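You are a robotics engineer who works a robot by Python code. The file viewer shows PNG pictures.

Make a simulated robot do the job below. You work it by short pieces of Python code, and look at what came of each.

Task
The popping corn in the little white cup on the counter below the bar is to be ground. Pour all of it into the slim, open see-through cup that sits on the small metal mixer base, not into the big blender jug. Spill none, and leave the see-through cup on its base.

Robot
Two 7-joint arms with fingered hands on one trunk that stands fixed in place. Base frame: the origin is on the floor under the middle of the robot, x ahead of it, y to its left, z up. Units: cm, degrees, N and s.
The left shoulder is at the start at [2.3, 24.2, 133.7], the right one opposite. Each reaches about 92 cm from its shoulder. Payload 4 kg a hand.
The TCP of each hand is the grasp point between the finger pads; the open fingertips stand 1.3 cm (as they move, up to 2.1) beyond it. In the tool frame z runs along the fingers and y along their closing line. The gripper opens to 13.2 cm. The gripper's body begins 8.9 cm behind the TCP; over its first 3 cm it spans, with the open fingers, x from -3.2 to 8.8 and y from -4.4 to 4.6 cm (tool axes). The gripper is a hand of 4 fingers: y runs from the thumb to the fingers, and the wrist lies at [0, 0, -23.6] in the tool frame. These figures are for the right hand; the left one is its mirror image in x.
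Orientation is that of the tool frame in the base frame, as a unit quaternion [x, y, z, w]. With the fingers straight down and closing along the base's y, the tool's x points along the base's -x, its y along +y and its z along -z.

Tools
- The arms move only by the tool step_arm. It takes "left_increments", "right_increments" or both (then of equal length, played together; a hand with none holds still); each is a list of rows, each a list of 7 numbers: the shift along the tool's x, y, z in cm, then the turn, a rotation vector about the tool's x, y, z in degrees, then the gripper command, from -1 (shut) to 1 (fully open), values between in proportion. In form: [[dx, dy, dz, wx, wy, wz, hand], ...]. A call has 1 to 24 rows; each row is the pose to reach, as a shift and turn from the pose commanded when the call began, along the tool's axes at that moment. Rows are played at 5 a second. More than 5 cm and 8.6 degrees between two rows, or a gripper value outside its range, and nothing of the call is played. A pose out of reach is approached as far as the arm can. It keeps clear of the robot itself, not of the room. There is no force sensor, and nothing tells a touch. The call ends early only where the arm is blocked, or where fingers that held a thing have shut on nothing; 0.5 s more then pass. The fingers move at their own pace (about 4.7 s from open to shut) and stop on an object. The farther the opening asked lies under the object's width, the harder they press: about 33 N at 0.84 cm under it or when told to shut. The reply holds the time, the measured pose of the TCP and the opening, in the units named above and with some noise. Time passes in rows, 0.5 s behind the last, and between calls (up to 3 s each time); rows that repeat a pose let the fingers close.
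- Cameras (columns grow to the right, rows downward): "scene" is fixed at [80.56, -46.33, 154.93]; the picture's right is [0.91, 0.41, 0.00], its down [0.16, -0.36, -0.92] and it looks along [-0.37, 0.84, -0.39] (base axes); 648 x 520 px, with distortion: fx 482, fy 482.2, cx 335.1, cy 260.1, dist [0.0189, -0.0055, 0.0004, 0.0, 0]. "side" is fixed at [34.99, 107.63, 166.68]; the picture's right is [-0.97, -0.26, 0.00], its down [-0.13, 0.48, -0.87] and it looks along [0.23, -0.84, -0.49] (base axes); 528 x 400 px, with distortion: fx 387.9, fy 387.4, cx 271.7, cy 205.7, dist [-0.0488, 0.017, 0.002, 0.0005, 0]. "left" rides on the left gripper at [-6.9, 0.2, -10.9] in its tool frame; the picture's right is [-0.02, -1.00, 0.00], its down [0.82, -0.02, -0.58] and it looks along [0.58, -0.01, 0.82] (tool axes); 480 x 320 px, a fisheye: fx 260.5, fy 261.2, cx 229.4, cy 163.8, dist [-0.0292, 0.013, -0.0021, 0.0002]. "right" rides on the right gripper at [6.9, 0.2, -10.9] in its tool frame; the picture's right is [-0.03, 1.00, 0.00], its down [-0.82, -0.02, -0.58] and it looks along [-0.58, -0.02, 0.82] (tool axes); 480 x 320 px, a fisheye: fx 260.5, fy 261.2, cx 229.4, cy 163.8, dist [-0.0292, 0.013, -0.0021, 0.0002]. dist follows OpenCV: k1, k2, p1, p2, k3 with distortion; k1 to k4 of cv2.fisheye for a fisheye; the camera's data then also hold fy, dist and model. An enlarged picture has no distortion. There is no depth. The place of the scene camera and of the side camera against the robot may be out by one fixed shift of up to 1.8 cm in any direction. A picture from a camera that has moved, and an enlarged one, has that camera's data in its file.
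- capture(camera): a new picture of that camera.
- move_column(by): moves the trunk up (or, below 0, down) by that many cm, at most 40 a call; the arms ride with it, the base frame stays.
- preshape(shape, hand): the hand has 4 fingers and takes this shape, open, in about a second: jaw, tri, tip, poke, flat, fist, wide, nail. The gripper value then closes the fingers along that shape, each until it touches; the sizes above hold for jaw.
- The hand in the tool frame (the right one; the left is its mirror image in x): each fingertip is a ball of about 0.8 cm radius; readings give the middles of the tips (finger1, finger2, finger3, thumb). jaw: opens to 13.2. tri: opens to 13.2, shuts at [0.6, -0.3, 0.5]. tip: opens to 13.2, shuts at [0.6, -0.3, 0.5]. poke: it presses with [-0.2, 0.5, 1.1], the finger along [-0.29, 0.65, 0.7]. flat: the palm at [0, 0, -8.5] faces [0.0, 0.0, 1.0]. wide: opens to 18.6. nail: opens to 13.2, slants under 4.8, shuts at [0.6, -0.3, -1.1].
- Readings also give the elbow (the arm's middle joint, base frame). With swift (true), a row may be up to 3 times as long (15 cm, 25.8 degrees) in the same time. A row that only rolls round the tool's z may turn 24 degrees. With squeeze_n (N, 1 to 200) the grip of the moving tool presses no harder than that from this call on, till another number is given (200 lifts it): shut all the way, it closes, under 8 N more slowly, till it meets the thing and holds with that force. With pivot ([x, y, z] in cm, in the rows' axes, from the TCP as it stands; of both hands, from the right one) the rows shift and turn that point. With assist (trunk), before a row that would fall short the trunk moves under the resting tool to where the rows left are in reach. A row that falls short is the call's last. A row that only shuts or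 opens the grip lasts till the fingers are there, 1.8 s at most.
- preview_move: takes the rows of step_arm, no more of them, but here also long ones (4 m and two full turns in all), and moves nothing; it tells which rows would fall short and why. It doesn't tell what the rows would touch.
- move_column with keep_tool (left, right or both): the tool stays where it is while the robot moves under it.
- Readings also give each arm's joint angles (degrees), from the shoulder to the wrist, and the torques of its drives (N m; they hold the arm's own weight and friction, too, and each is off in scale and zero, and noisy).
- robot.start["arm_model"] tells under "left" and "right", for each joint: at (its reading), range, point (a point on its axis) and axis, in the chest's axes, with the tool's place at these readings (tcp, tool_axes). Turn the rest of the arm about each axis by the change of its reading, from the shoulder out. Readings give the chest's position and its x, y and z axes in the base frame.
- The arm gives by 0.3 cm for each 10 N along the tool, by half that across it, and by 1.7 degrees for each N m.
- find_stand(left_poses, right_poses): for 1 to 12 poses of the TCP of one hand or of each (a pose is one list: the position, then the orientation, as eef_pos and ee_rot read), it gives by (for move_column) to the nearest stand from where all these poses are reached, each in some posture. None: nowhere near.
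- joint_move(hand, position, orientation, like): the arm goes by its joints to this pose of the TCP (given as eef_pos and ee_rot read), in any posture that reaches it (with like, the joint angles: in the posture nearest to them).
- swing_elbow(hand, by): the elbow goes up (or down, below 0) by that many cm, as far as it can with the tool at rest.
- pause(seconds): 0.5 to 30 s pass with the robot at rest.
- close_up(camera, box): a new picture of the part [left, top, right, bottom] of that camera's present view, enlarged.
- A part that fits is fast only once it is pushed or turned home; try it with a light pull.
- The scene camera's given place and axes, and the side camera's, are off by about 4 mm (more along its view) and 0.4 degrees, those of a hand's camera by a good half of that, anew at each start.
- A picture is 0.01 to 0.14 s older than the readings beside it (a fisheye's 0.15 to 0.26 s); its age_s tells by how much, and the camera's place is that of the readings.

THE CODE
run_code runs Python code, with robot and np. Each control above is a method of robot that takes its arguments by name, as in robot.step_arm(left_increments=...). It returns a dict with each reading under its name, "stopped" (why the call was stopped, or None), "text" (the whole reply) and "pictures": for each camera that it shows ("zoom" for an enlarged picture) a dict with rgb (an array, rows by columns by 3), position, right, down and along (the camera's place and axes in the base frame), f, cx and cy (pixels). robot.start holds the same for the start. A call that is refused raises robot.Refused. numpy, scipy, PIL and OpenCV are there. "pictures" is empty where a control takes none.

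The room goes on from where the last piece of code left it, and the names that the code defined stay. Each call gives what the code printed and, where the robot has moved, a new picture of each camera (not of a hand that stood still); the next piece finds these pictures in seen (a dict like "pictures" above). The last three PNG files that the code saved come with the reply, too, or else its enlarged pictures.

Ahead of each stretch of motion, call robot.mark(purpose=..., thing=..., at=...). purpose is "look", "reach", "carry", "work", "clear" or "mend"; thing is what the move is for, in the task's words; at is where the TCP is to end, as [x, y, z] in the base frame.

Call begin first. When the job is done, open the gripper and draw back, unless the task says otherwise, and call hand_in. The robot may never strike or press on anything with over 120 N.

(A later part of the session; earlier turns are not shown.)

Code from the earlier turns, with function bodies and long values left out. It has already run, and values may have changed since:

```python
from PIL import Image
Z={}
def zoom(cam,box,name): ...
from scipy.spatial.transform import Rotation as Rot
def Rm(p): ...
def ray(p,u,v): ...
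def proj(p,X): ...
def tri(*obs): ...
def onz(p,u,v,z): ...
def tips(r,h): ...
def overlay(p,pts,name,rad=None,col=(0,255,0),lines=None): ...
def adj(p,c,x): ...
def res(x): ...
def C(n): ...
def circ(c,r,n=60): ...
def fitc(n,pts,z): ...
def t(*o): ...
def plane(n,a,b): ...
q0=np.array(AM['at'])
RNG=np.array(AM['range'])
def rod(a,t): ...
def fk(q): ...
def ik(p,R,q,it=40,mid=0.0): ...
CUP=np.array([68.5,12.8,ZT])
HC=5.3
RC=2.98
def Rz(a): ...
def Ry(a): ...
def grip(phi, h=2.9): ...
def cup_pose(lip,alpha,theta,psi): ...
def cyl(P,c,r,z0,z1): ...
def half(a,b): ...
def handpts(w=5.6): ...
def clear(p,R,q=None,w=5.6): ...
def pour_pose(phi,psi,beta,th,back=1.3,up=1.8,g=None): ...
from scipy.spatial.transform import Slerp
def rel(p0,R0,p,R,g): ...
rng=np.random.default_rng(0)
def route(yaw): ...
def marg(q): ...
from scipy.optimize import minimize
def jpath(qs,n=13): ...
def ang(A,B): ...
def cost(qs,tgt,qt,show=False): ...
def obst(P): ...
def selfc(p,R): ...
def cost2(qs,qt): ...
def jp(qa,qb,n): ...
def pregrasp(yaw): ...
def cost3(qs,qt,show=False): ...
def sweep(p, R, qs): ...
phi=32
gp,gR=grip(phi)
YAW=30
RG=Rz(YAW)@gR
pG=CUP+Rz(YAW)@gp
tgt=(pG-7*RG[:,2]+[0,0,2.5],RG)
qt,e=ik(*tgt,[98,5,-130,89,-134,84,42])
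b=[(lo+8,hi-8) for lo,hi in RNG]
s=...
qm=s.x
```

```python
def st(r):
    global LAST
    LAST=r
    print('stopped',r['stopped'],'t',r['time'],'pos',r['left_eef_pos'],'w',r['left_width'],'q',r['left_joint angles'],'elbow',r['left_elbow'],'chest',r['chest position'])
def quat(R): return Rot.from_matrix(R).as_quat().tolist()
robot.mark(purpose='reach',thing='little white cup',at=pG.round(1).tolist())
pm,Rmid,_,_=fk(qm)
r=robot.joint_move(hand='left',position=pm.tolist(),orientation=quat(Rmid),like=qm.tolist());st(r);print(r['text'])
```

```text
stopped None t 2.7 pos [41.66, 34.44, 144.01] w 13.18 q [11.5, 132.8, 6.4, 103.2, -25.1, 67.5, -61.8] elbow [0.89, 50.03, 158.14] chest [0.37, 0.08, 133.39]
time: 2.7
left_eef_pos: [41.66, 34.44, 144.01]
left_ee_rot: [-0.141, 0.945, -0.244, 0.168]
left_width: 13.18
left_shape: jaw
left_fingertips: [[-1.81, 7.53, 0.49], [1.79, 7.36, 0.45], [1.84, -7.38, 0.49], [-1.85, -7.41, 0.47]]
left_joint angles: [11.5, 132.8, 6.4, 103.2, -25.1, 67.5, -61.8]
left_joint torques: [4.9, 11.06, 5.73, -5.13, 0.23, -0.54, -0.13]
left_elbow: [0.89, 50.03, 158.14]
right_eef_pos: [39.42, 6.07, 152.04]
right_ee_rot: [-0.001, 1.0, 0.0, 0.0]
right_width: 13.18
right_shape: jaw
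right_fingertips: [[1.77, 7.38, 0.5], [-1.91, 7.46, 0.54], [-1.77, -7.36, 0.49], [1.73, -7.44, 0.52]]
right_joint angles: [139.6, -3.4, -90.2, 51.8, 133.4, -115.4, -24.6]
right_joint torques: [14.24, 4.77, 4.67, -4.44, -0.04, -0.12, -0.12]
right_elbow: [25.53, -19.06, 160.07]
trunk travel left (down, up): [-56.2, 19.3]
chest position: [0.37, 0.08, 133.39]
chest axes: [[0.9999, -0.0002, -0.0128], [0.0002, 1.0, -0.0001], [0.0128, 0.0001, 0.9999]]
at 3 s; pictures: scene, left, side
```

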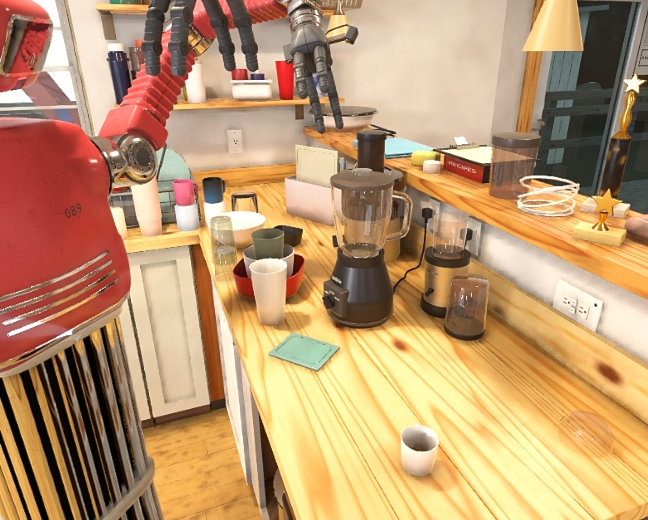

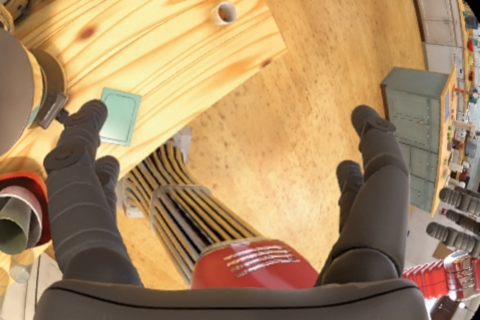

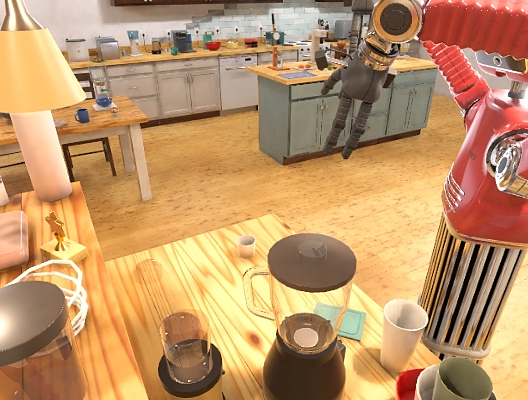

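```python
def stats(qa,qb):
    o=jp(qa,qb,21);P=np.array([a[0] for a in o]);s=np.linspace(0,1,21)[:,None]
    dev=np.linalg.norm(P-(P[0]+s*(P[-1]-P[0])),axis=1).max()
    return round(dev,1),round(min(P[0,2],P[-1,2])-P[:,2].min(),1)
print('asked',stats(q0,qm))
q1=np.array(r['left_joint angles']);print(fk(q1)[0])
def cost4(qs,show=False):
    o=jp(q1,qs,9)+jp(qs,qt,9)[1:]
    L=sum(np.linalg.norm(b[0]-a[0]) for a,b in zip(o,o[1:]));A=sum(ang(b[1],a[1]) for a,b in zip(o,o[1:]))
    cl=[min(clear(*a,13).values()) for a in o[1:-2]]
    pen=0
    for seg in (o[:9],o[8:]):
        P=np.array([a[0] for a in seg]);s=np.linspace(0,1,9)[:,None]
        dev=np.linalg.norm(P-(P[0]+s*(P[-1]-P[0])),axis=1).max();sink=min(P[0,2],P[-1,2])-P[:,2].min()
        pen+=max(0,dev-11)**2+3*max(0,sink-1)**2
    if show:
        print('L',round(L),'A',round(A),'clear',round(min(cl),1),stats(q1,qs),stats(qs,qt))
        for p,R,q in o[::2]:print('  ',p.round(),R[:,2].round(2),R[:,0].round(2),fk(q)[2][3].round(),fk(q)[2][5].round())
    return L+.25*A+sum(max(0,7-c)**2 for c in cl)+.1*(np.linalg.norm(qs-qt)+np.linalg.norm(qs-q1))+pen
b=[(lo+15,hi-15) for lo,hi in RNG];b[1]=(0,70);cs=[]
for qi in [[23,68,44,128,-77,100,-43],[70,60,-30,110,-70,80,-20],[60,65,-30,95,-60,50,-30]]:
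    s=minimize(cost4,np.array(qi,float),bounds=b,method='L-BFGS-B',options=dict(maxiter=50,eps=.05));cs.append(s.x)
    print(s.x.round(),round(s.fun));cost4(s.x,True)
zoom('scene',[260,0,400,140],'s_hand');zoom('side',[295,0,455,170],'d_hand')
```

```text
asked (np.float64(18.0), np.float64(4.4))
[ 41.70321457  34.62890886 144.26394651]
[ 53.  70.  -5. 129. -77. 100. -14.] 166
L 73 A 111 clear 3.3 (np.float64(6.7), np.float64(0.4)) (np.float64(12.1), np.float64(1.5))
   [ 42.  35. 144.] [ 0.39 -0.41 -0.83] [-0.9  -0.35 -0.25] [  1.  50. 158.] [ 33.  44. 164.]
   [ 38.  37. 140.] [ 0.34 -0.44 -0.83] [-0.91 -0.39 -0.16] [ -1.  56. 150.] [ 30.  48. 160.]
   [ 36.  37. 136.] [ 0.32 -0.45 -0.84] [-0.91 -0.4  -0.13] [  1.  59. 141.] [ 28.  48. 156.]
   [ 36.  35. 133.] [ 0.35 -0.42 -0.84] [-0.9  -0.41 -0.17] [  7.  60. 134.] [ 28.  45. 153.]
   [ 38.  31. 133.] [ 0.45 -0.38 -0.81] [-0.86 -0.43 -0.28] [ 14.  57. 129.] [ 28.  40. 152.]
   [ 47.  21. 123.] [ 0.28 -0.39 -0.88] [-0.83 -0.56 -0.01] [ 24.  52. 126.] [ 41.  31. 144.]
   [ 51.  11. 111.] [ 0.2  -0.17 -0.96] [-0.78 -0.62 -0.05] [ 32.  43. 126.] [ 47.  15. 134.]
   [ 54.   7. 101.] [ 0.37  0.19 -0.91] [-0.71 -0.57 -0.41] [ 36.  33. 129.] [ 46.   3. 123.]
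   [ 63.  10. 101.] [ 0.73  0.42 -0.53] [-0.46 -0.26 -0.85] [ 38.  24. 134.] [ 46.  -0. 113.]
[ 92.  70. -31. 106. -71. 100. -17.] 140
L 81 A 116 clear 5.9 (np.float64(10.2), np.float64(1.3)) (np.float64(9.7), np.float64(0.0))
   [ 42.  35. 144.] [ 0.39 -0.41 -0.83] [-0.9  -0.35 -0.25] [  1.  50. 158.] [ 33.  44. 164.]
   [ 38.  42. 145.] [ 0.48 -0.46 -0.75] [-0.84 -0.5  -0.22] [ -3.  56. 149.] [ 27.  52. 162.]
   [ 37.  43. 143.] [ 0.5  -0.52 -0.69] [-0.81 -0.56 -0.17] [ -1.  59. 140.] [ 25.  55. 160.]
   [ 40.  40. 144.] [ 0.51 -0.53 -0.68] [-0.81 -0.55 -0.18] [  7.  60. 135.] [ 28.  53. 160.]
   [ 42.  35. 148.] [ 0.55 -0.47 -0.69] [-0.8  -0.54 -0.27] [ 16.  57. 137.] [ 29.  46. 164.]
   [ 54.  25. 134.] [ 0.38 -0.3  -0.87] [-0.75 -0.65 -0.11] [ 26.  51. 136.] [ 45.  32. 155.]
   [ 59.  17. 119.] [ 0.32  0.02 -0.95] [-0.67 -0.7  -0.24] [ 33.  43. 135.] [ 51.  17. 141.]
   [ 61.  12. 107.] [ 0.45  0.33 -0.83] [-0.6  -0.57 -0.56] [ 37.  33. 135.] [ 50.   5. 127.]
   [ 63.  10. 101.] [ 0.73  0.42 -0.53] [-0.46 -0.26 -0.85] [ 38.  24. 134.] [ 46.  -0. 113.]
[ 93.  70. -33. 105. -70. 100. -22.] 140
L 81 A 118 clear 6.2 (np.float64(10.4), np.float64(1.3)) (np.float64(9.6), np.float64(0.0))
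   [ 42.  35. 144.] [ 0.39 -0.41 -0.83] [-0.9  -0.35 -0.25] [  1.  50. 158.] [ 33.  44. 164.]
   [ 38.  42. 145.] [ 0.48 -0.46 -0.75] [-0.84 -0.49 -0.23] [ -3.  56. 149.] [ 26.  53. 162.]
   [ 37.  43. 143.] [ 0.5  -0.52 -0.69] [-0.82 -0.54 -0.19] [ -1.  59. 140.] [ 25.  56. 159.]
   [ 40.  41. 144.] [ 0.5  -0.54 -0.67] [-0.83 -0.51 -0.21] [  7.  60. 135.] [ 28.  53. 160.]
   [ 42.  35. 148.] [ 0.53 -0.48 -0.7 ] [-0.83 -0.47 -0.31] [ 16.  57. 137.] [ 30.  46. 164.]
   [ 54.  25. 134.] [ 0.37 -0.3  -0.88] [-0.78 -0.61 -0.13] [ 26.  51. 136.] [ 45.  32. 155.]
   [ 59.  17. 119.] [ 0.31  0.03 -0.95] [-0.7  -0.67 -0.25] [ 33.  43. 136.] [ 51.  17. 141.]
   [ 61.  13. 107.] [ 0.45  0.34 -0.83] [-0.62 -0.55 -0.56] [ 37.  33. 135.] [ 50.   5. 127.]
   [ 63.  10. 101.] [ 0.73  0.42 -0.53] [-0.46 -0.26 -0.85] [ 38.  24. 134.] [ 46.  -0. 113.]
s_hand (520, 648, 3) {'position': array([ 80.56, -46.33, 154.93]), 'right': array([0.9138, 0.4063, 0.    ]), 'down': array([ 0.1603, -0.3605, -0.9189]), 'along': array([-0.3733,  0.8396, -0.3945]), 'f': 1802.6, 'cx': 342.9, 'cy': 968.1, 'age_s': 0.103}
d_hand (399, 528, 3) {'position': array([ 34.99, 107.63, 166.68]), 'right': array([-0.9656, -0.2599,  0.    ]), 'down': array([-0.1281,  0.4759, -0.8701]), 'along': array([ 0.2262, -0.8402, -0.4929]), 'f': 883.0, 'cx': 24.0, 'cy': 480.6, 'age_s': 0.046}
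at 3 s; pictures: s_hand.png, d_hand.png
```

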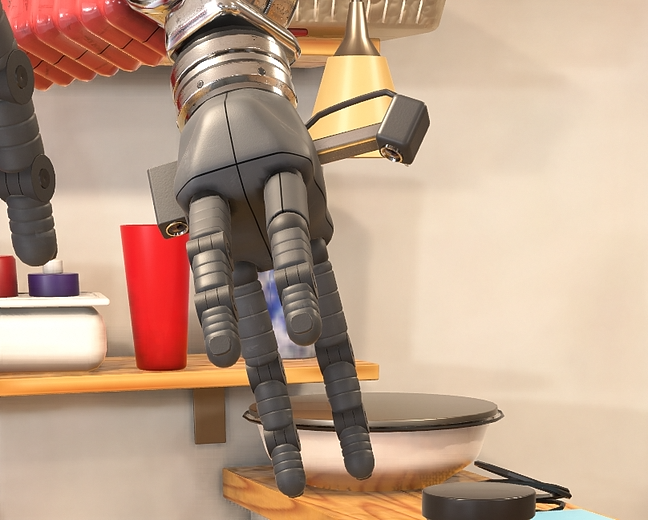

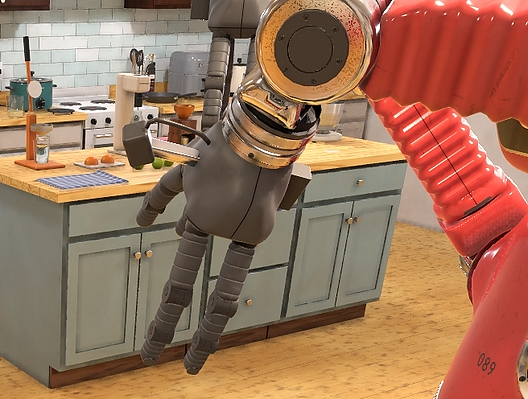

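```python
def cost5(qs):
    p=fk(qs)[0]
    return cost4(qs)+.25*max(0,51-p[0])**2+.25*max(0,p[1]-28)**2
s=minimize(cost5,np.array([80,66,-25,95,-70,75,-25.]),bounds=b,method='L-BFGS-B',options=dict(maxiter=60,eps=.05));qm2=s.x
print(qm2.round());cost4(qm2,True)
p2,R2,_,_=fk(qm2)
sols=[]
for k in range(200):
    q,e=ik(p2,R2,rng.uniform(RNG[:,0],RNG[:,1]),it=60)
    if e<2e-3 and all(np.abs(q-s).max()>14 for s in sols):sols.append(q)
sols.sort(key=lambda q:np.linalg.norm(q-qm2))
for q in sols:
    ms=[clear(*a,13) for a in jp(q1,q,13)]
    print(q.round(),stats(q1,q),'jug',round(min(m['jug'] for m in ms),1),'rh',round(min(m['rhand'] for m in ms),1),fk(q)[2][3].round())
```

```text
[ 94.  70. -42. 108. -73.  80. -18.]
L 83 A 129 clear 6.2 (np.float64(12.2), np.float64(1.5)) (np.float64(10.4), np.float64(0.0))
   [ 42.  35. 144.] [ 0.39 -0.41 -0.83] [-0.9  -0.35 -0.25] [  1.  50. 158.] [ 33.  44. 164.]
   [ 39.  42. 144.] [ 0.53 -0.46 -0.71] [-0.8  -0.54 -0.25] [ -3.  56. 149.] [ 27.  53. 161.]
   [ 41.  43. 143.] [ 0.59 -0.53 -0.62] [-0.76 -0.61 -0.2 ] [ -1.  59. 140.] [ 27.  56. 157.]
   [ 44.  38. 144.] [ 0.6  -0.57 -0.56] [-0.77 -0.6  -0.21] [  7.  60. 135.] [ 30.  52. 157.]
   [ 47.  30. 149.] [ 0.63 -0.56 -0.54] [-0.77 -0.55 -0.32] [ 16.  57. 137.] [ 32.  43. 162.]
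   [ 57.  21. 133.] [ 0.47 -0.38 -0.79] [-0.76 -0.63 -0.15] [ 26.  51. 136.] [ 46.  30. 152.]
   [ 60.  15. 117.] [ 0.38 -0.06 -0.92] [-0.7  -0.67 -0.25] [ 33.  43. 136.] [ 51.  16. 139.]
   [ 61.  12. 106.] [ 0.48  0.28 -0.83] [-0.63 -0.55 -0.55] [ 37.  34. 135.] [ 50.   5. 125.]
   [ 63.  10. 101.] [ 0.73  0.42 -0.53] [-0.46 -0.26 -0.85] [ 38.  24. 134.] [ 46.  -0. 113.]
[ 97.  71. -45. 108. -72.  79. -19.] (np.float64(12.4), np.float64(1.6)) jug 8.4 rh 10.0 [ 16.  57. 137.]
[ 86.  66. -30. 108. -77.  86. -17.] (np.float64(11.6), np.float64(1.6)) jug 8.8 rh 10.0 [ 19.  56. 135.]
[123.  75. -78. 108. -65.  70. -22.] (np.float64(14.4), np.float64(2.2)) jug 6.9 rh 10.0 [ 12.  58. 141.]
[ 75.  39.   1. 108. -96. 115. -15.] (np.float64(11.6), np.float64(2.7)) jug 2.5 rh 10.0 [ 30.  47. 129.]
[139.  75. -97. 108. -61.  66. -24.] (np.float64(15.2), np.float64(2.7)) jug 6.2 rh 10.0 [ 10.  58. 142.]
[ 160.   73. -121.  108.  -55.   61.  -28.] (np.float64(15.8), np.float64(3.5)) jug 5.4 rh 10.0 [  8.  57. 145.]
[  3. 116.  27. 108. -40.  51. -39.] (np.float64(1.2), np.float64(0.0)) jug 14.1 rh 10.0 [  4.  56. 151.]
[ 11. 128.  10. 108. -21.  44. -54.] (np.float64(0.5), np.float64(0.0)) jug 14.1 rh 10.0 [  1.  52. 156.]
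[ 12. 136.   2. 108.  -6.  42. -67.] (np.float64(0.8), np.float64(0.0)) jug 14.1 rh 9.7 [  0.  49. 159.]
[-15. 107.  53. 108. -54.  60. -29.] (np.float64(3.3), np.float64(0.3)) jug 14.1 rh 8.2 [  8.  57. 146.]
[ 12. 146.  -6. 108.  13.  43. -83.] (np.float64(1.8), np.float64(0.0)) jug 14.1 rh 8.8 [ -0.  44. 163.]
[-33. 105.  74. 108. -59.  64. -25.] (np.float64(5.5), np.float64(0.8)) jug 14.1 rh 6.2 [ 10.  58. 143.]
[-49. 105.  93. 108. -63.  68. -23.] (np.float64(7.6), np.float64(1.3)) jug 14.1 rh 4.4 [ 11.  58. 142.]
[-66. 106. 113. 108. -67.  73. -21.] (np.float64(9.9), np.float64(1.8)) jug 14.1 rh 2.3 [ 13.  58. 140.]
[ 168.  -14.  132.  108. -104.  -85.   53.] (np.float64(88.0), np.float64(28.5)) jug 0.2 rh 10.0 [ 12.  18. 167.]
[ 166.  -16.  129.  108.   79.   89. -128.] (np.float64(71.0), np.float64(28.9)) jug -1.8 rh 8.2 [ 13.  17. 167.]
[103.  73. -53. 108. 110. -76. 161.] (np.float64(30.5), np.float64(0.0)) jug 14.1 rh 10.0 [ 15.  57. 138.]
[121.  75. -75. 108. 115. -71. 158.] (np.float64(30.5), np.float64(0.0)) jug 14.1 rh 10.0 [ 12.  58. 140.]
[133.  75. -89. 108. 117. -68. 157.] (np.float64(30.5), np.float64(0.0)) jug 14.1 rh 10.0 [ 11.  58. 142.]
[ 81.  62. -22. 108. 100. -90. 164.] (np.float64(31.1), np.float64(0.0)) jug 10.0 rh 10.0 [ 20.  55. 134.]
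[  75.   39.    1.  108.   84. -115.  165.] (np.float64(34.5), np.float64(0.0)) jug 2.5 rh 10.0 [ 30.  47. 129.]
[ 170.   71. -134.  108.  129.  -58.  149.] (np.float64(28.4), np.float64(0.0)) jug 14.1 rh 10.0 [  7.  57. 147.]
[  3. 116.  27. 108. 139. -51. 142.] (np.float64(22.8), np.float64(0.0)) jug 14.1 rh 5.4 [  4.  56. 150.]
[ 12. 131.   7. 108. 164. -43. 121.] (np.float64(22.1), np.float64(0.0)) jug 14.1 rh 5.9 [  1.  51. 157.]
[-15. 108.  52. 108. 127. -59. 151.] (np.float64(23.7), np.float64(0.0)) jug 14.1 rh 4.0 [  8.  57. 146.]
[-30. 105.  70. 108. 122. -64. 154.] (np.float64(24.4), np.float64(0.0)) jug 14.1 rh 2.7 [  9.  58. 144.]
[-49. 105.  93. 108. 117. -68. 157.] (np.float64(25.6), np.float64(0.0)) jug 14.1 rh 0.8 [ 11.  58. 141.]
[-66. 106. 113. 108. 113. -73. 159.] (np.float64(27.0), np.float64(0.0)) jug 14.1 rh -0.9 [ 13.  58. 140.]
at 3 s; pictures: none, as the robot has not moved
```

```python
for qs in [[75,68,-25,108,-72,78,-25],[70,70,-22,108,-70,72,-28],[78,70,-35,104,-68,72,-28],[80,70,-35,104,-75,72,-22],[75,72,-35,102,-70,65,-25],[80,72,-42,104,-75,65,-20]]:
    print(qs);cost4(np.array(qs,float),True)
```

```text
[75, 68, -25, 108, -72, 78, -25]
L 80 A 139 clear 3.0 (np.float64(10.5), np.float64(2.0)) (np.float64(13.2), np.float64(0.3))
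   [ 42.  35. 144.] [ 0.39 -0.41 -0.83] [-0.9  -0.35 -0.25] [  1.  50. 158.] [ 33.  44. 164.]
   [ 40.  41. 144.] [ 0.51 -0.47 -0.72] [-0.83 -0.49 -0.26] [ -2.  56. 149.] [ 28.  52. 161.]
   [ 42.  42. 142.] [ 0.57 -0.55 -0.62] [-0.8  -0.55 -0.24] [  1.  59. 140.] [ 28.  54. 157.]
   [ 45.  38. 143.] [ 0.58 -0.61 -0.53] [-0.8  -0.54 -0.25] [  8.  59. 134.] [ 31.  52. 155.]
   [ 48.  29. 146.] [ 0.58 -0.66 -0.47] [-0.81 -0.49 -0.31] [ 17.  57. 132.] [ 34.  45. 158.]
   [ 57.  19. 130.] [ 0.41 -0.52 -0.75] [-0.82 -0.56 -0.06] [ 26.  51. 131.] [ 47.  32. 148.]
   [ 58.  11. 114.] [ 0.31 -0.2  -0.93] [-0.77 -0.63 -0.12] [ 33.  42. 131.] [ 51.  16. 136.]
   [ 59.   9. 103.] [ 0.43  0.21 -0.88] [-0.69 -0.55 -0.47] [ 37.  33. 132.] [ 49.   4. 124.]
   [ 63.  10. 101.] [ 0.73  0.42 -0.53] [-0.46 -0.26 -0.85] [ 38.  24. 134.] [ 46.  -0. 113.]
[70, 70, -22, 108, -70, 72, -28]
L 80 A 149 clear 2.7 (np.float64(9.7), np.float64(1.3)) (np.float64(14.6), np.float64(0.8))
   [ 42.  35. 144.] [ 0.39 -0.41 -0.83] [-0.9  -0.35 -0.25] [  1.  50. 158.] [ 33.  44. 164.]
   [ 41.  40. 144.] [ 0.52 -0.48 -0.71] [-0.83 -0.49 -0.27] [ -2.  56. 150.] [ 29.  51. 161.]
   [ 42.  41. 143.] [ 0.59 -0.55 -0.59] [-0.79 -0.55 -0.27] [  0.  59. 141.] [ 28.  54. 157.]
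   [ 46.  38. 144.] [ 0.61 -0.62 -0.49] [-0.78 -0.56 -0.27] [  7.  60. 134.] [ 31.  52. 155.]
   [ 49.  30. 147.] [ 0.61 -0.69 -0.4 ] [-0.79 -0.51 -0.32] [ 16.  57. 132.] [ 34.  46. 156.]
   [ 57.  20. 130.] [ 0.42 -0.58 -0.7 ] [-0.83 -0.56 -0.03] [ 25.  51. 130.] [ 47.  33. 146.]
   [ 58.  11. 113.] [ 0.3  -0.26 -0.92] [-0.78 -0.62 -0.07] [ 32.  43. 130.] [ 51.  17. 135.]
   [ 59.   8. 102.] [ 0.41  0.18 -0.9 ] [-0.71 -0.56 -0.43] [ 37.  33. 132.] [ 49.   4. 123.]
   [ 63.  10. 101.] [ 0.73  0.42 -0.53] [-0.46 -0.26 -0.85] [ 38.  24. 134.] [ 46.  -0. 113.]
[78, 70, -35, 104, -68, 72, -28]
L 80 A 144 clear 3.3 (np.float64(11.7), np.float64(3.0)) (np.float64(13.1), np.float64(0.5))
   [ 42.  35. 144.] [ 0.39 -0.41 -0.83] [-0.9  -0.35 -0.25] [  1.  50. 158.] [ 33.  44. 164.]
   [ 41.  42. 144.] [ 0.53 -0.48 -0.71] [-0.81 -0.52 -0.25] [ -2.  56. 149.] [ 28.  53. 161.]
   [ 43.  43. 142.] [ 0.59 -0.56 -0.59] [-0.78 -0.6  -0.21] [  0.  59. 140.] [ 29.  56. 156.]
   [ 47.  39. 142.] [ 0.59 -0.63 -0.51] [-0.79 -0.58 -0.19] [  7.  60. 134.] [ 33.  54. 153.]
   [ 51.  30. 145.] [ 0.56 -0.68 -0.47] [-0.82 -0.51 -0.24] [ 16.  57. 133.] [ 38.  46. 156.]
   [ 58.  20. 127.] [ 0.38 -0.53 -0.76] [-0.82 -0.57 -0.02] [ 26.  51. 132.] [ 49.  32. 145.]
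   [ 59.  13. 112.] [ 0.28 -0.18 -0.94] [-0.77 -0.63 -0.11] [ 33.  43. 132.] [ 52.  17. 134.]
   [ 59.  10. 102.] [ 0.42  0.23 -0.88] [-0.69 -0.55 -0.47] [ 37.  33. 133.] [ 50.   5. 123.]
   [ 63.  10. 101.] [ 0.73  0.42 -0.53] [-0.46 -0.26 -0.85] [ 38.  24. 134.] [ 46.  -0. 113.]
[80, 70, -35, 104, -75, 72, -22]
L 82 A 138 clear 3.6 (np.float64(12.0), np.float64(2.6)) (np.float64(12.9), np.float64(0.2))
   [ 42.  35. 144.] [ 0.39 -0.41 -0.83] [-0.9  -0.35 -0.25] [  1.  50. 158.] [ 33.  44. 164.]
   [ 41.  42. 144.] [ 0.54 -0.45 -0.71] [-0.8  -0.54 -0.26] [ -2.  56. 149.] [ 28.  53. 161.]
   [ 43.  44. 142.] [ 0.62 -0.51 -0.6 ] [-0.74 -0.64 -0.22] [  0.  59. 140.] [ 28.  56. 156.]
   [ 48.  40. 142.] [ 0.64 -0.56 -0.52] [-0.73 -0.65 -0.2 ] [  7.  60. 134.] [ 33.  54. 154.]
   [ 52.  32. 146.] [ 0.66 -0.6  -0.46] [-0.74 -0.62 -0.26] [ 16.  57. 134.] [ 37.  46. 157.]
   [ 60.  21. 129.] [ 0.46 -0.46 -0.75] [-0.76 -0.65 -0.07] [ 26.  51. 132.] [ 49.  32. 147.]
   [ 60.  13. 113.] [ 0.35 -0.15 -0.93] [-0.72 -0.67 -0.17] [ 33.  43. 132.] [ 52.  17. 135.]
   [ 60.  10. 103.] [ 0.45  0.24 -0.86] [-0.66 -0.56 -0.5 ] [ 37.  33. 133.] [ 50.   5. 124.]
   [ 63.  10. 101.] [ 0.73  0.42 -0.53] [-0.46 -0.26 -0.85] [ 38.  24. 134.] [ 46.  -0. 113.]
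[75, 72, -35, 102, -70, 65, -25]
L 82 A 150 clear 3.0 (np.float64(11.6), np.float64(2.7)) (np.float64(14.4), np.float64(0.8))
   [ 42.  35. 144.] [ 0.39 -0.41 -0.83] [-0.9  -0.35 -0.25] [  1.  50. 158.] [ 33.  44. 164.]
   [ 42.  42. 144.] [ 0.55 -0.46 -0.7 ] [-0.79 -0.55 -0.26] [ -2.  56. 150.] [ 29.  53. 161.]
   [ 44.  44. 142.] [ 0.64 -0.52 -0.57] [-0.73 -0.66 -0.21] [ -0.  59. 141.] [ 29.  57. 156.]
   [ 49.  41. 142.] [ 0.66 -0.59 -0.46] [-0.72 -0.67 -0.17] [  6.  60. 134.] [ 33.  55. 153.]
   [ 54.  33. 145.] [ 0.65 -0.65 -0.39] [-0.75 -0.64 -0.19] [ 15.  57. 133.] [ 38.  48. 154.]
   [ 60.  22. 126.] [ 0.44 -0.53 -0.72] [-0.76 -0.65  0.02] [ 25.  52. 131.] [ 50.  34. 143.]
   [ 60.  13. 111.] [ 0.31 -0.21 -0.93] [-0.73 -0.68 -0.09] [ 32.  43. 131.] [ 53.  18. 133.]
   [ 60.  10. 102.] [ 0.42  0.21 -0.88] [-0.68 -0.57 -0.46] [ 37.  34. 132.] [ 50.   5. 123.]
   [ 63.  10. 101.] [ 0.73  0.42 -0.53] [-0.46 -0.26 -0.85] [ 38.  24. 134.] [ 46.  -0. 113.]
[80, 72, -42, 104, -75, 65, -20]
L 82 A 141 clear 3.5 (np.float64(12.7), np.float64(3.1)) (np.float64(12.9), np.float64(0.5))
   [ 42.  35. 144.] [ 0.39 -0.41 -0.83] [-0.9  -0.35 -0.25] [  1.  50. 158.] [ 33.  44. 164.]
   [ 41.  43. 143.] [ 0.55 -0.44 -0.71] [-0.78 -0.57 -0.25] [ -2.  56. 149.] [ 28.  53. 160.]
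   [ 44.  45. 141.] [ 0.64 -0.49 -0.6 ] [-0.71 -0.68 -0.19] [ -0.  59. 140.] [ 29.  57. 155.]
   [ 49.  41. 140.] [ 0.66 -0.55 -0.51] [-0.7  -0.7  -0.15] [  6.  60. 135.] [ 34.  54. 152.]
   [ 55.  32. 143.] [ 0.67 -0.59 -0.46] [-0.72 -0.67 -0.19] [ 15.  57. 134.] [ 39.  46. 154.]
   [ 60.  22. 126.] [ 0.47 -0.46 -0.75] [-0.73 -0.68 -0.04] [ 25.  52. 132.] [ 49.  33. 144.]
   [ 60.  14. 111.] [ 0.35 -0.15 -0.93] [-0.71 -0.68 -0.16] [ 32.  43. 132.] [ 52.  18. 133.]
   [ 60.  11. 102.] [ 0.45  0.23 -0.86] [-0.66 -0.56 -0.49] [ 37.  34. 133.] [ 50.   6. 123.]
   [ 63.  10. 101.] [ 0.73  0.42 -0.53] [-0.46 -0.26 -0.85] [ 38.  24. 134.] [ 46.  -0. 113.]
at 3 s; pictures: none, as the robot has not moved
```

```python
qm2=np.array([91,69,-35,108,-72,85,-17.]);cost4(qm2,True)
p2,R2,_,_=fk(qm2)
r=robot.joint_move(hand='left',position=p2.tolist(),orientation=quat(R2),like=qm2.tolist());st(r)
```

```text
L 82 A 128 clear 5.7 (np.float64(11.4), np.float64(0.9)) (np.float64(10.7), np.float64(0.0))
   [ 42.  35. 144.] [ 0.39 -0.41 -0.83] [-0.9  -0.35 -0.25] [  1.  50. 158.] [ 33.  44. 164.]
   [ 39.  41. 145.] [ 0.51 -0.47 -0.72] [-0.82 -0.52 -0.24] [ -3.  56. 149.] [ 27.  52. 162.]
   [ 40.  42. 143.] [ 0.57 -0.54 -0.63] [-0.78 -0.59 -0.2 ] [ -0.  59. 140.] [ 26.  55. 158.]
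   [ 43.  38. 145.] [ 0.58 -0.58 -0.57] [-0.79 -0.58 -0.21] [  7.  59. 135.] [ 29.  52. 158.]
   [ 45.  30. 150.] [ 0.61 -0.57 -0.55] [-0.79 -0.54 -0.31] [ 17.  57. 136.] [ 31.  43. 163.]
   [ 56.  21. 134.] [ 0.45 -0.4  -0.8 ] [-0.77 -0.63 -0.12] [ 26.  51. 136.] [ 45.  31. 153.]
   [ 59.  14. 118.] [ 0.37 -0.08 -0.93] [-0.7  -0.68 -0.22] [ 33.  43. 135.] [ 51.  16. 140.]
   [ 61.  11. 106.] [ 0.47  0.28 -0.84] [-0.63 -0.56 -0.54] [ 37.  33. 135.] [ 50.   4. 126.]
   [ 63.  10. 101.] [ 0.73  0.42 -0.53] [-0.46 -0.26 -0.85] [ 38.  24. 134.] [ 46.  -0. 113.]
stopped None t 3.9 pos [45.39, 29.97, 149.7] w 13.18 q [14.2, 127.5, 9.1, 107.5, -20.3, 48.2, -53.9] elbow [0.25, 52.04, 155.81] chest [0.4, 0.06, 133.39]
at 4 s; pictures: scene, left, side
```

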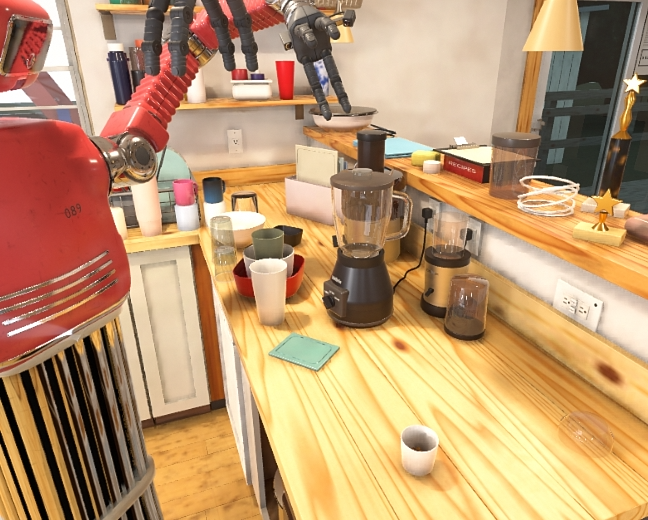

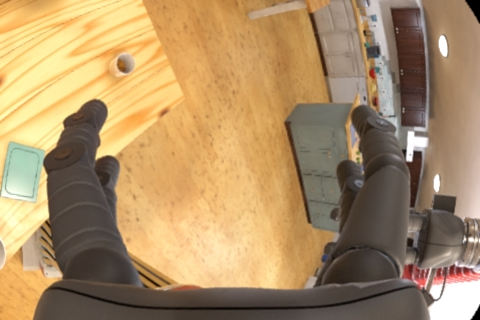

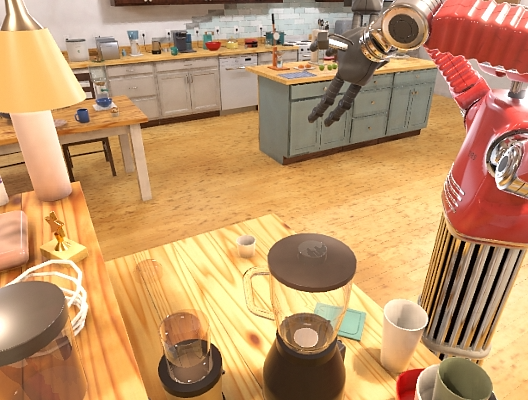

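```python
print(r['text'][:300]);print([k for k in r])
q2=np.array(r['left_joint angles']);pc=np.array(r['left_eef_pos']);Rc=Rot.from_quat(r['left_ee_rot']).as_matrix()
print('min-norm from q0',ik(pm,Rmid,q0)[0].round(1),'from q1',ik(p2,R2,q1)[0].round(1))
ms=[clear(*a,13) for a in jp(q2,qt,21)];print('direct',stats(q2,qt),min(m['jug'] for m in ms),min(m['rhand'] for m in ms))
def simcart(q,W,n=10,show=False,mid=0.):
    pa,Ra=fk(q)[:2];em=0;mj=99;mr=99
    for p,R in W:
        sl=Slerp([0,1],Rot.from_matrix([Ra,R]))
        for s in np.linspace(0,1,n+1)[1:]:
            pp=pa+s*(p-pa);RR=sl(s).as_matrix();q,e=ik(pp,RR,q,mid=mid);em=max(em,e);m=clear(pp,RR,q,13);mj=min(mj,m['jug']);mr=min(mr,m['rhand'])
        pa,Ra=p,R
        if show:print('   ',p.round(),q.round(),fk(q)[2][3].round(),fk(q)[2][5].round(),round(em,3),round(mj,1),round(mr,1))
    return q,em,mj,mr
for via,yw,ph in [([42,28,128],-35,32),([40,25,120],-35,32),([38,22,125],-45,30),([44,20,122],-40,25),([40,18,118],-45,25),([36,25,130],-40,35)]:
    W=[(np.array(via,float),Rz(yw)@grip(ph)[1]),tgt,(pG,RG)]
    print(via,yw,ph);simcart(q2,W,15,True)
    print(robot.preview_move(left_increments=[rel(pc,Rc,p,R,1) for p,R in W])['text'].split('\n')[0])
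```

```text
time: 3.9
left_eef_pos: [45.39, 29.97, 149.7]
left_ee_rot: [-0.192, 0.86, -0.392, 0.265]
left_width: 13.18
left_shape: jaw
left_fingertips: [[-1.81, 7.53, 0.49], [1.79, 7.36, 0.45], [1.84, -7.38, 0.49], [-1.85, -7.41, 0.47]]
left_joint angles: [14.2, 127.5, 9.1, 107.5, -20.3, 48.2, -53.9]
left_joint
['stopped', 'text', 'time', 'left_eef_pos', 'left_ee_rot', 'left_width', 'left_shape', 'left_fingertips', 'left_joint angles', 'left_joint torques', 'left_elbow', 'right_eef_pos', 'right_ee_rot', 'right_width', 'right_shape', 'right_fingertips', 'right_joint angles', 'right_joint torques', 'right_elbow', 'trunk travel left (down, up)', 'chest position', 'chest axes', 'pictures']
min-norm from q0 [  6.9 121.5  19.9 103.6 -37.9  73.5 -50.6] from q1 [ 14.2 127.7   8.5 108.  -19.8  47.5 -54.6]
direct (np.float64(25.0), np.float64(8.7)) -5.848979293815426 9.589737608891094
[42, 28, 128] -35 32
    [ 42.  28. 128.] [ 22. 121. -22. 141. -71.  12. -87.] [ -1.  55. 151.] [ 26.  40. 141.] 0.0 9.9 8.0
    [ 63.  10. 101.] [ -66.  147.   50.  104.   42.  -90. -125.] [ 32.  42. 144.] [ 48.  18. 129.] 1.146 9.9 8.0
    [68. 13. 95.] [ -66.  147.   44.   96.   38.  -82. -123.] [ 32.  42. 144.] [ 52.  23. 127.] 1.33 9.9 8.0
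left hand would fall short: row 2, 3 (row 2: joint 2, 4 at its end (1 is at the shoulder); short by 33.7 cm and 59.0 degrees; another posture of the arm reaches the last pose; with assist the robot looks for a place from which the rows are in reach)
[40, 25, 120] -35 32
    [ 40.  25. 120.] [ -9. 146. -22. 144. -62. -31. -98.] [ 10.  45. 161.] [ 26.  38. 133.] 0.169 11.4 7.7
    [ 63.  10. 101.] [ -66.  147.   50.  104.   42.  -90. -125.] [ 32.  42. 144.] [ 48.  18. 129.] 1.146 11.4 7.7
    [68. 13. 95.] [ -66.  147.   44.   96.   38.  -82. -123.] [ 32.  42. 144.] [ 52.  23. 127.] 1.33 11.4 7.7
left hand would fall short: row 1, 2, 3 (row 1: joint 4 at its end (1 is at the shoulder); short by 6.2 cm and 13.0 degrees; another posture of the arm reaches the last pose; with assist the robot looks for a place from which the rows are in reach)
[38, 22, 125] -45 30
    [ 38.  22. 125.] [ 16. 121. -22. 144. -77.   3. -89.] [  0.  55. 151.] [ 25.  38. 138.] 0.166 14.0 6.6
    [ 63.  10. 101.] [ -66.  147.   50.  104.   42.  -90. -125.] [ 32.  42. 144.] [ 48.  18. 129.] 1.146 13.2 6.6
    [68. 13. 95.] [ -66.  147.   44.   96.   38.  -82. -123.] [ 32.  42. 144.] [ 52.  23. 127.] 1.33 11.5 6.6
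left hand would fall short: row 1, 2, 3 (row 1: joint 4 at its end (1 is at the shoulder); short by 4.1 cm and 11.0 degrees; another posture of the arm reaches the last pose; with assist the robot looks for a place from which the rows are in reach)
[44, 20, 122] -40 25
    [ 44.  20. 122.] [ -18.  143.   -9.  144.  -58.  -34. -101.] [ 14.  46. 159.] [ 28.  34. 132.] 0.001 13.8 6.7
    [ 63.  10. 101.] [ -66.  147.   50.  104.   42.  -90. -125.] [ 32.  42. 144.] [ 48.  18. 129.] 1.146 13.0 6.7
    [68. 13. 95.] [ -66.  147.   44.   96.   38.  -82. -123.] [ 32.  42. 144.] [ 52.  23. 127.] 1.33 11.5 6.7
left hand would fall short: row 2, 3 (row 2: joint 1, 2 at its end (1 is at the shoulder); short by 14.6 cm and 36.0 degrees; another posture of the arm reaches the last pose; with assist the robot looks for a place from which the rows are in reach)
[40, 18, 118] -45 25
    [ 40.  18. 118.] [ -25.  140.   -9.  144.  -59.  -39. -111.] [ 17.  48. 156.] [ 27.  34. 128.] 0.143 12.8 6.5
    [ 63.  10. 101.] [ -66.  147.   50.  104.   42.  -90. -125.] [ 32.  42. 144.] [ 48.  18. 129.] 1.146 12.6 6.5
    [68. 13. 95.] [ -66.  147.   44.   96.   38.  -82. -123.] [ 32.  42. 144.] [ 52.  23. 127.] 1.33 11.5 6.5
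left hand would fall short: row 1, 2, 3 (row 1: joint 4 at its end (1 is at the shoulder); short by 10.0 cm and 21.0 degrees; another posture of the arm reaches the last pose; with assist the robot looks for a place from which the rows are in reach)
[36, 25, 130] -40 35
    [ 36.  25. 130.] [ 41. 119. -26. 144. -63.  26. -91.] [ -6.  56. 148.] [ 22.  39. 145.] 0.136 13.8 6.8
    [ 63.  10. 101.] [ -66.  147.   50.  104.   42.  -90. -125.] [ 32.  42. 144.] [ 48.  18. 129.] 1.146 13.2 6.8
    [68. 13. 95.] [ -66.  147.   44.   96.   38.  -82. -123.] [ 32.  42. 144.] [ 52.  23. 127.] 1.33 11.5 6.8
left hand would fall short: row 1, 2, 3 (row 1: joint 4 at its end (1 is at the shoulder); short by 2.4 cm and 7.0 degrees; another posture of the arm reaches the last pose; with assist the robot looks for a place from which the rows are in reach)
at 4 s; pictures: scene, side
```

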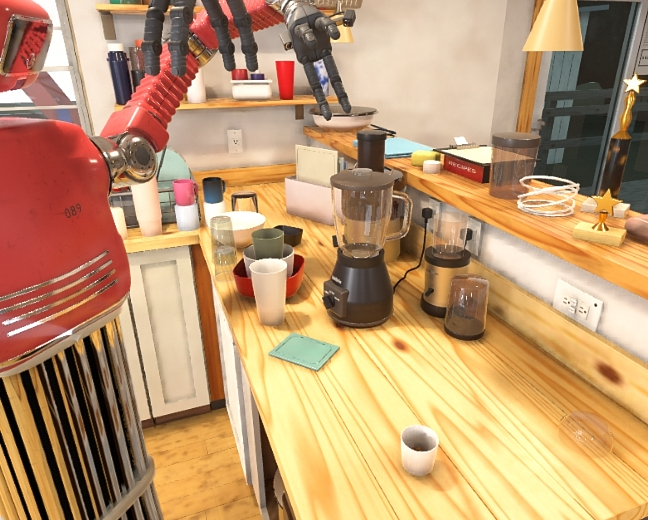

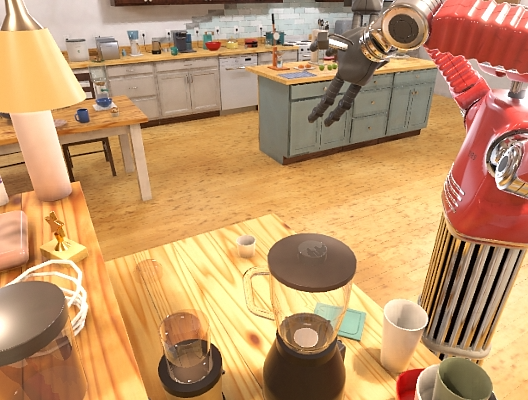

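```python
import time
def Rt(yaw,pitch): return Rz(yaw)@grip(pitch)[1]
print(np.degrees(np.arctan2(Rc[1,2],Rc[0,2])),ang(Rc,Rt(-43,33)))
t0=time.time()
routes=[[([36,36,140],-43,38),([36,32,133],-43,40),([50,22,124],-25,42)],
[([38,38,140],-43,35),([38,32,134],-48,35),([52,22,124],-30,40)],
[([34,36,140],-40,42),([34,32,134],-40,45),([50,22,126],-20,48)],
[([36,40,142],-43,38),([38,35,136],-48,38),([50,24,130],-30,45)],
[([32,38,142],-43,40),([34,33,137],-48,42),([48,24,132],-30,48)]]
for rt in routes:
    W=[(np.array(v,float),Rt(y,p)) for v,y,p in rt]+[tgt,(pG,RG)]
    print(rt);simcart(q2,W,12,True)
    print(robot.preview_move(left_increments=[rel(pc,Rc,p,R,1) for p,R in W])['text'].split('\n')[0])
print(time.time()-t0)
```

```text
-43.355275138657625 68.3332327437042
[([36, 36, 140], -43, 38), ([36, 32, 133], -43, 40), ([50, 22, 124], -25, 42)]
    [ 36.  36. 140.] [  62.  111.  -29.  123.  -44.   62. -111.] [ -6.  58. 142.] [ 22.  49. 155.] 0.0 11.8 9.3
    [ 36.  32. 133.] [  59.  113.  -36.  135.  -51.   50. -108.] [ -7.  58. 142.] [ 23.  44. 148.] 0.0 9.5 9.3
    [ 50.  22. 124.] [  51.   57.  -30.  133. -118.   82.  -56.] [ 20.  53. 123.] [ 34.  29. 140.] 0.001 7.4 9.3
    [ 63.  10. 101.] [  71.   14.  -97.   86. -164.   97.   19.] [ 35.  30. 121.] [ 46.  -0. 113.] 0.007 4.9 9.3
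    [68. 13. 95.] [  69.   11. -102.   70. -164.   82.   21.] [ 35.  28. 120.] [ 51.   3. 107.] 0.007 4.9 9.3
every row is in reach
[([38, 38, 140], -43, 35), ([38, 32, 134], -48, 35), ([52, 22, 124], -30, 40)]
    [ 38.  38. 140.] [  62.  110.  -33.  119.  -42.   60. -117.] [ -6.  58. 141.] [ 24.  51. 154.] 0.0 10.9 9.6
    [ 38.  32. 134.] [  60.  109.  -39.  130.  -46.   49. -117.] [ -5.  58. 141.] [ 25.  46. 148.] 0.0 9.7 9.6
    [ 52.  22. 124.] [  53.   61.  -34.  129. -114.   73.  -63.] [ 19.  54. 124.] [ 36.  31. 139.] 0.0 6.8 9.6
    [ 63.  10. 101.] [  71.   14.  -97.   86. -164.   97.   19.] [ 35.  30. 121.] [ 46.  -0. 113.] 0.013 4.6 9.6
    [68. 13. 95.] [  69.   11. -102.   70. -164.   82.   21.] [ 35.  28. 120.] [ 51.   3. 107.] 0.013 4.6 9.6
every row is in reach
[([34, 36, 140], -40, 42), ([34, 32, 134], -40, 45), ([50, 22, 126], -20, 48)]
    [ 34.  36. 140.] [  62.  114.  -26.  126.  -45.   65. -106.] [ -8.  57. 142.] [ 21.  47. 156.] 0.0 12.0 9.2
    [ 34.  32. 134.] [  58.  114.  -29.  136.  -52.   56. -100.] [ -7.  57. 143.] [ 21.  43. 151.] 0.0 10.5 9.2
    [ 50.  22. 126.] [-19. 135.  24. 130. -97.  31. -31.] [ 14.  48. 157.] [ 35.  27. 144.] 0.0 10.5 8.6
    [ 63.  10. 101.] [ -66.  147.   50.  104. -138.   90.   55.] [ 32.  42. 144.] [ 48.  18. 129.] 1.146 10.5 8.1
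    [68. 13. 95.] [ -66.  147.   44.   96. -142.   82.   57.] [ 32.  42. 144.] [ 52.  23. 127.] 1.33 10.5 8.1
every row is in reach
[([36, 40, 142], -43, 38), ([38, 35, 136], -48, 38), ([50, 24, 130], -30, 45)]
    [ 36.  40. 142.] [  63.  110.  -29.  116.  -42.   69. -116.] [ -6.  58. 141.] [ 22.  53. 157.] 0.0 12.2 9.7
    [ 38.  35. 136.] [  61.  107.  -35.  123.  -46.   59. -117.] [ -4.  59. 140.] [ 26.  49. 151.] 0.0 9.3 9.7
    [ 50.  24. 130.] [  64.   60.  -33.  126. -102.   85.  -64.] [ 20.  54. 128.] [ 36.  32. 147.] 0.0 7.2 9.7
    [ 63.  10. 101.] [  71.   14.  -97.   86. -164.   97.   19.] [ 35.  30. 121.] [ 46.  -0. 113.] 0.003 5.2 9.5
    [68. 13. 95.] [  69.   11. -102.   70. -164.   82.   21.] [ 35.  28. 120.] [ 51.   3. 107.] 0.003 5.2 9.5
every row is in reach
[([32, 38, 142], -43, 40), ([34, 33, 137], -48, 42), ([48, 24, 132], -30, 48)]
    [ 32.  38. 142.] [  69.  114.  -31.  121.  -40.   71. -112.] [ -9.  57. 141.] [ 19.  50. 157.] 0.0 13.2 9.4
    [ 34.  33. 137.] [  65.  109.  -32.  129.  -46.   64. -110.] [ -5.  58. 140.] [ 22.  46. 153.] 0.0 11.8 9.4
    [ 48.  24. 132.] [ 68.  58. -31. 126. -98.  93. -62.] [ 22.  54. 129.] [ 34.  32. 150.] 0.001 6.9 9.3
    [ 63.  10. 101.] [  71.   14.  -97.   86. -164.   97.   19.] [ 35.  30. 121.] [ 46.  -0. 113.] 0.001 4.7 7.8
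    [68. 13. 95.] [  69.   11. -102.   70. -164.   82.   21.] [ 35.  28. 120.] [ 51.   3. 107.] 0.001 4.7 7.8
every row is in reach
2.0859813690185547
at 4 s; pictures: scene, side
```

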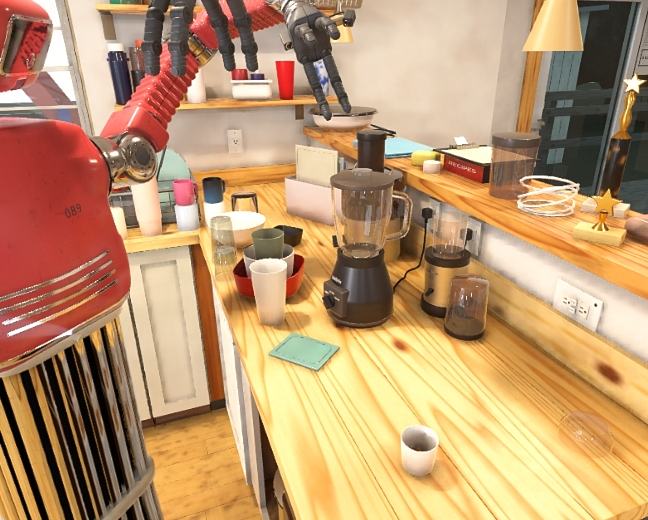

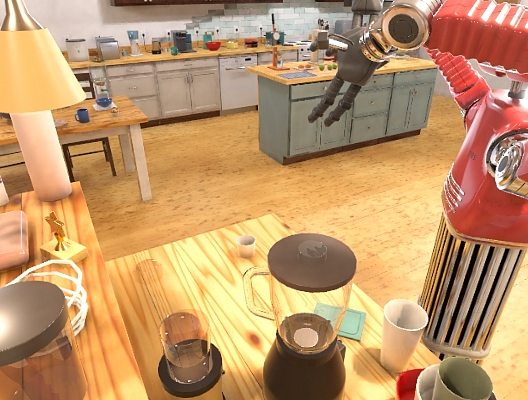

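```python
from scipy.interpolate import CubicSpline,PchipInterpolator
from scipy.spatial.transform import RotationSpline
def spline(W,n=None,vmax=4.2,wmax=7.5,ease=(.35,.3)):
    P=np.array([w[0] for w in W]);Rs=[w[1] for w in W]
    d=[max(np.linalg.norm(P[i+1]-P[i])/vmax,ang(Rs[i],Rs[i+1])/wmax,1e-3) for i in range(len(W)-1)]
    u=np.r_[0,np.cumsum(d)];cs=PchipInterpolator(u,P);rs=RotationSpline(u,Rot.from_matrix(Rs))
    uu=np.linspace(0,u[-1],600);PP=cs(uu);RR=rs(uu)
    ds=np.maximum(np.linalg.norm(np.diff(PP,axis=0),axis=1)/vmax,np.degrees((RR[:-1].inv()*RR[1:]).magnitude())/wmax)+1e-9
    S=np.r_[0,np.cumsum(ds)]
    def prof(n):
        k=np.arange(n);return np.minimum(1,np.minimum(ease[0]*(k+1),ease[1]*(n-k)))
    if n is None:
        n=1
        while prof(n).sum()<S[-1]:n+=1
    v=prof(n);ui=np.interp(np.cumsum(v)/v.sum()*S[-1],S,uu)
    return [(cs(x),rs(x).as_matrix()) for x in ui]
def mkrows(path,g,base=None):
    p0,R0=base or CMD;g=np.broadcast_to(g,len(path))
    return [rel(p0,R0,p,R,gg) for (p,R),gg in zip(path,g)]
CMD=(p2,R2)
opts=[[([39,36,141],-43,36,20),([41,31,134],-45,37,0),([52,22,124],-25,40,0)],
[([37,38,142],-43,36,20),([39,33,135],-45,38,0),([51,23,127],-25,42,0)],
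[([42,35,141],-43,36,20),([43,30,134],-42,37,0),([53,21,122],-20,40,0)]]
print(np.degrees(Rot.from_matrix(Rt(-43,33).T@Rc).as_rotvec()))
sg=np.sign(Rot.from_matrix(Rt(-43,33).T@Rc).as_rotvec()[2]);paths=[]
for o in opts:
    W=[CMD]+[(np.array(v,float),Rt(y,p)@Rz(sg*ro)) for v,y,p,ro in o]+[tgt]
    path=spline(W,vmax=4.6,wmax=8.2,ease=(.5,.35));paths.append(path);print(len(path),simcart(q2,path,2))
    if len(path)<=24: print(robot.preview_move(left_increments=mkrows(path,.6))['text'].split('\n')[0])
    full=path[1::2][:11]+[tgt,(pG,RG),(pG+[0,2,10],RG),(np.array([67,45,122.]),Rt(75,32))]+[pour_pose(phi,-32,b,th)[:2] for th,b in [(50,110),(70,112),(90,110),(110,106),(125,104)]]
    print(robot.preview_move(left_increments=mkrows(full,.6))['text'].split('\n')[0])
```

```text
[-5.64086311e-02  6.43072120e-01 -6.83301835e+01]
21 (array([  70.87231548,   13.55193582,  -97.03900031,   86.45540679,
       -164.        ,   96.7383399 ,   19.15935851]), np.float64(0.004086694881016619), 5.302064775305885, 9.856735822356795)
every row is in reach
every row is in reach
22 (array([  70.87436146,   13.55169064,  -97.04176867,   86.45540569,
       -164.        ,   96.73774517,   19.16145054]), np.float64(0.0009828390266597637), 4.7401035933851805, 9.006249837593847)
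every row is in reach
every row is in reach
21 (array([ -66.        ,  147.        ,   50.09636058,  104.15098385,
       -138.02586727,   90.37583607,   54.65239543]), np.float64(1.1461951597629294), 10.969485208018526, 9.826081337636483)
every row is in reach
every row is in reach
at 4 s; pictures: scene, side
```

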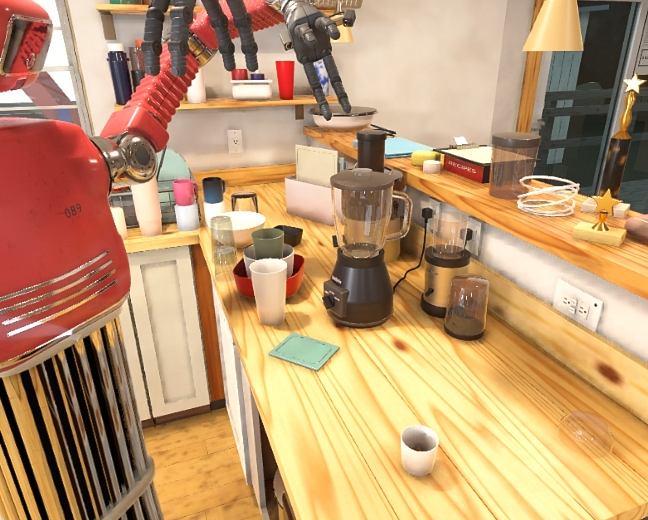

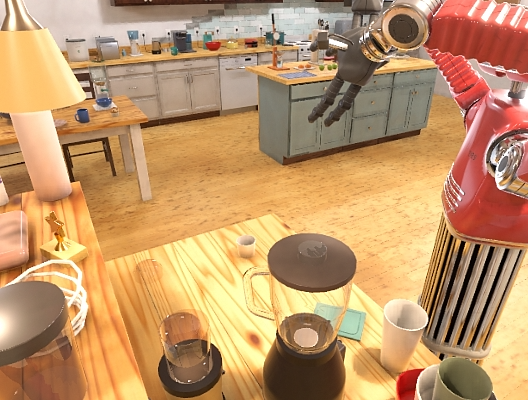

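```python
def go(path,g,**kw):
    global CMD
    r=robot.step_arm(left_increments=mkrows(path,g),**kw);st(r)
    pm_=np.array(r['left_eef_pos']);Rm_=Rot.from_quat(r['left_ee_rot']).as_matrix()
    print('err',(pm_-path[-1][0]).round(2),round(ang(Rm_,path[-1][1]),2))
    CMD=path[-1] if np.linalg.norm(pm_-path[-1][0])<.6 else (pm_,Rm_)
    return r
robot.mark(purpose='reach',thing='little white cup',at=pG.round(1).tolist())
path=paths[0]
r=go(path,np.linspace(1,.45,len(path)))
```

```text
stopped None t 8.9 pos [62.95, 9.59, 101.06] w 9.56 q [74.0, 13.4, -101.0, 87.2, -160.7, 96.3, 22.1] elbow [35.62, 29.65, 122.92] chest [0.59, -0.05, 133.52]
err [-0.04 -0.03  0.14] 0.22
at 9 s; pictures: scene, left, side
```

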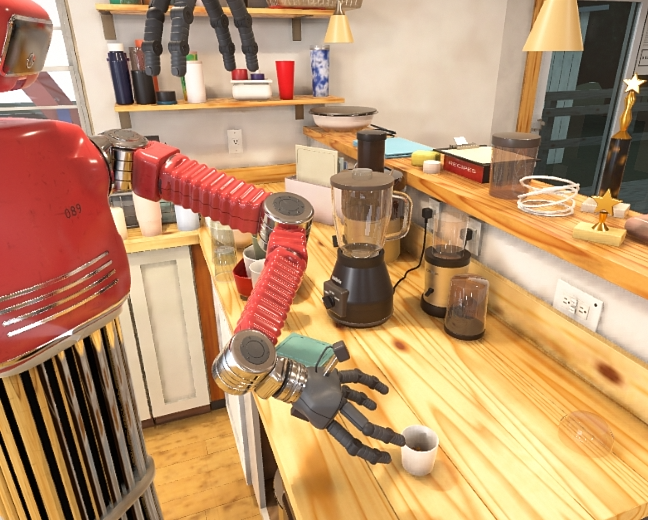

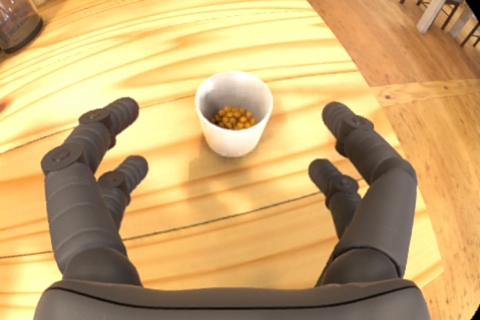

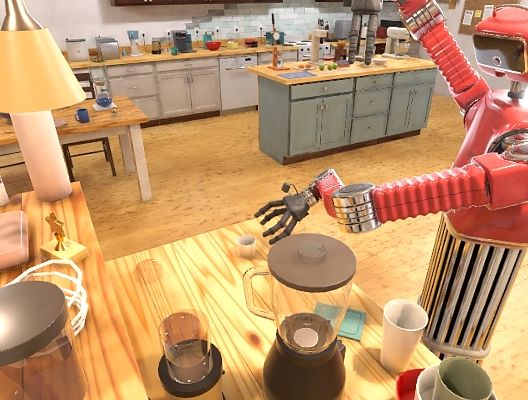

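```python
def zoom(cam,box,name):
    r=robot.close_up(camera=cam,box=box);p=r['pictures']['zoom'];Z[name]=p;Image.fromarray(p['rgb']).save(name+'.png')
zoom('left',[175,55,295,175],'l_cup');zoom('scene',[340,365,460,485],'s_g');zoom('side',[225,195,305,265],'d_g')
L=[circ(CUP+[0,0,HC],RC),circ(CUP,2.57)];TT=tips(LAST,'left')
overlay(Z['l_cup'],None,'o1',lines=L);overlay(C('s_g'),TT,'o2',.8,lines=L);overlay(C('d_g'),TT,'o3',.8,lines=L)
print(LAST['left_fingertips'])
```

```text
[[-1.79, 5.54, 0.62], [1.84, 5.5, 0.59], [1.84, -5.52, 0.52], [-1.81, -5.61, 0.61]]
at 9 s; pictures: o1.png, o2.png, o3.png
```

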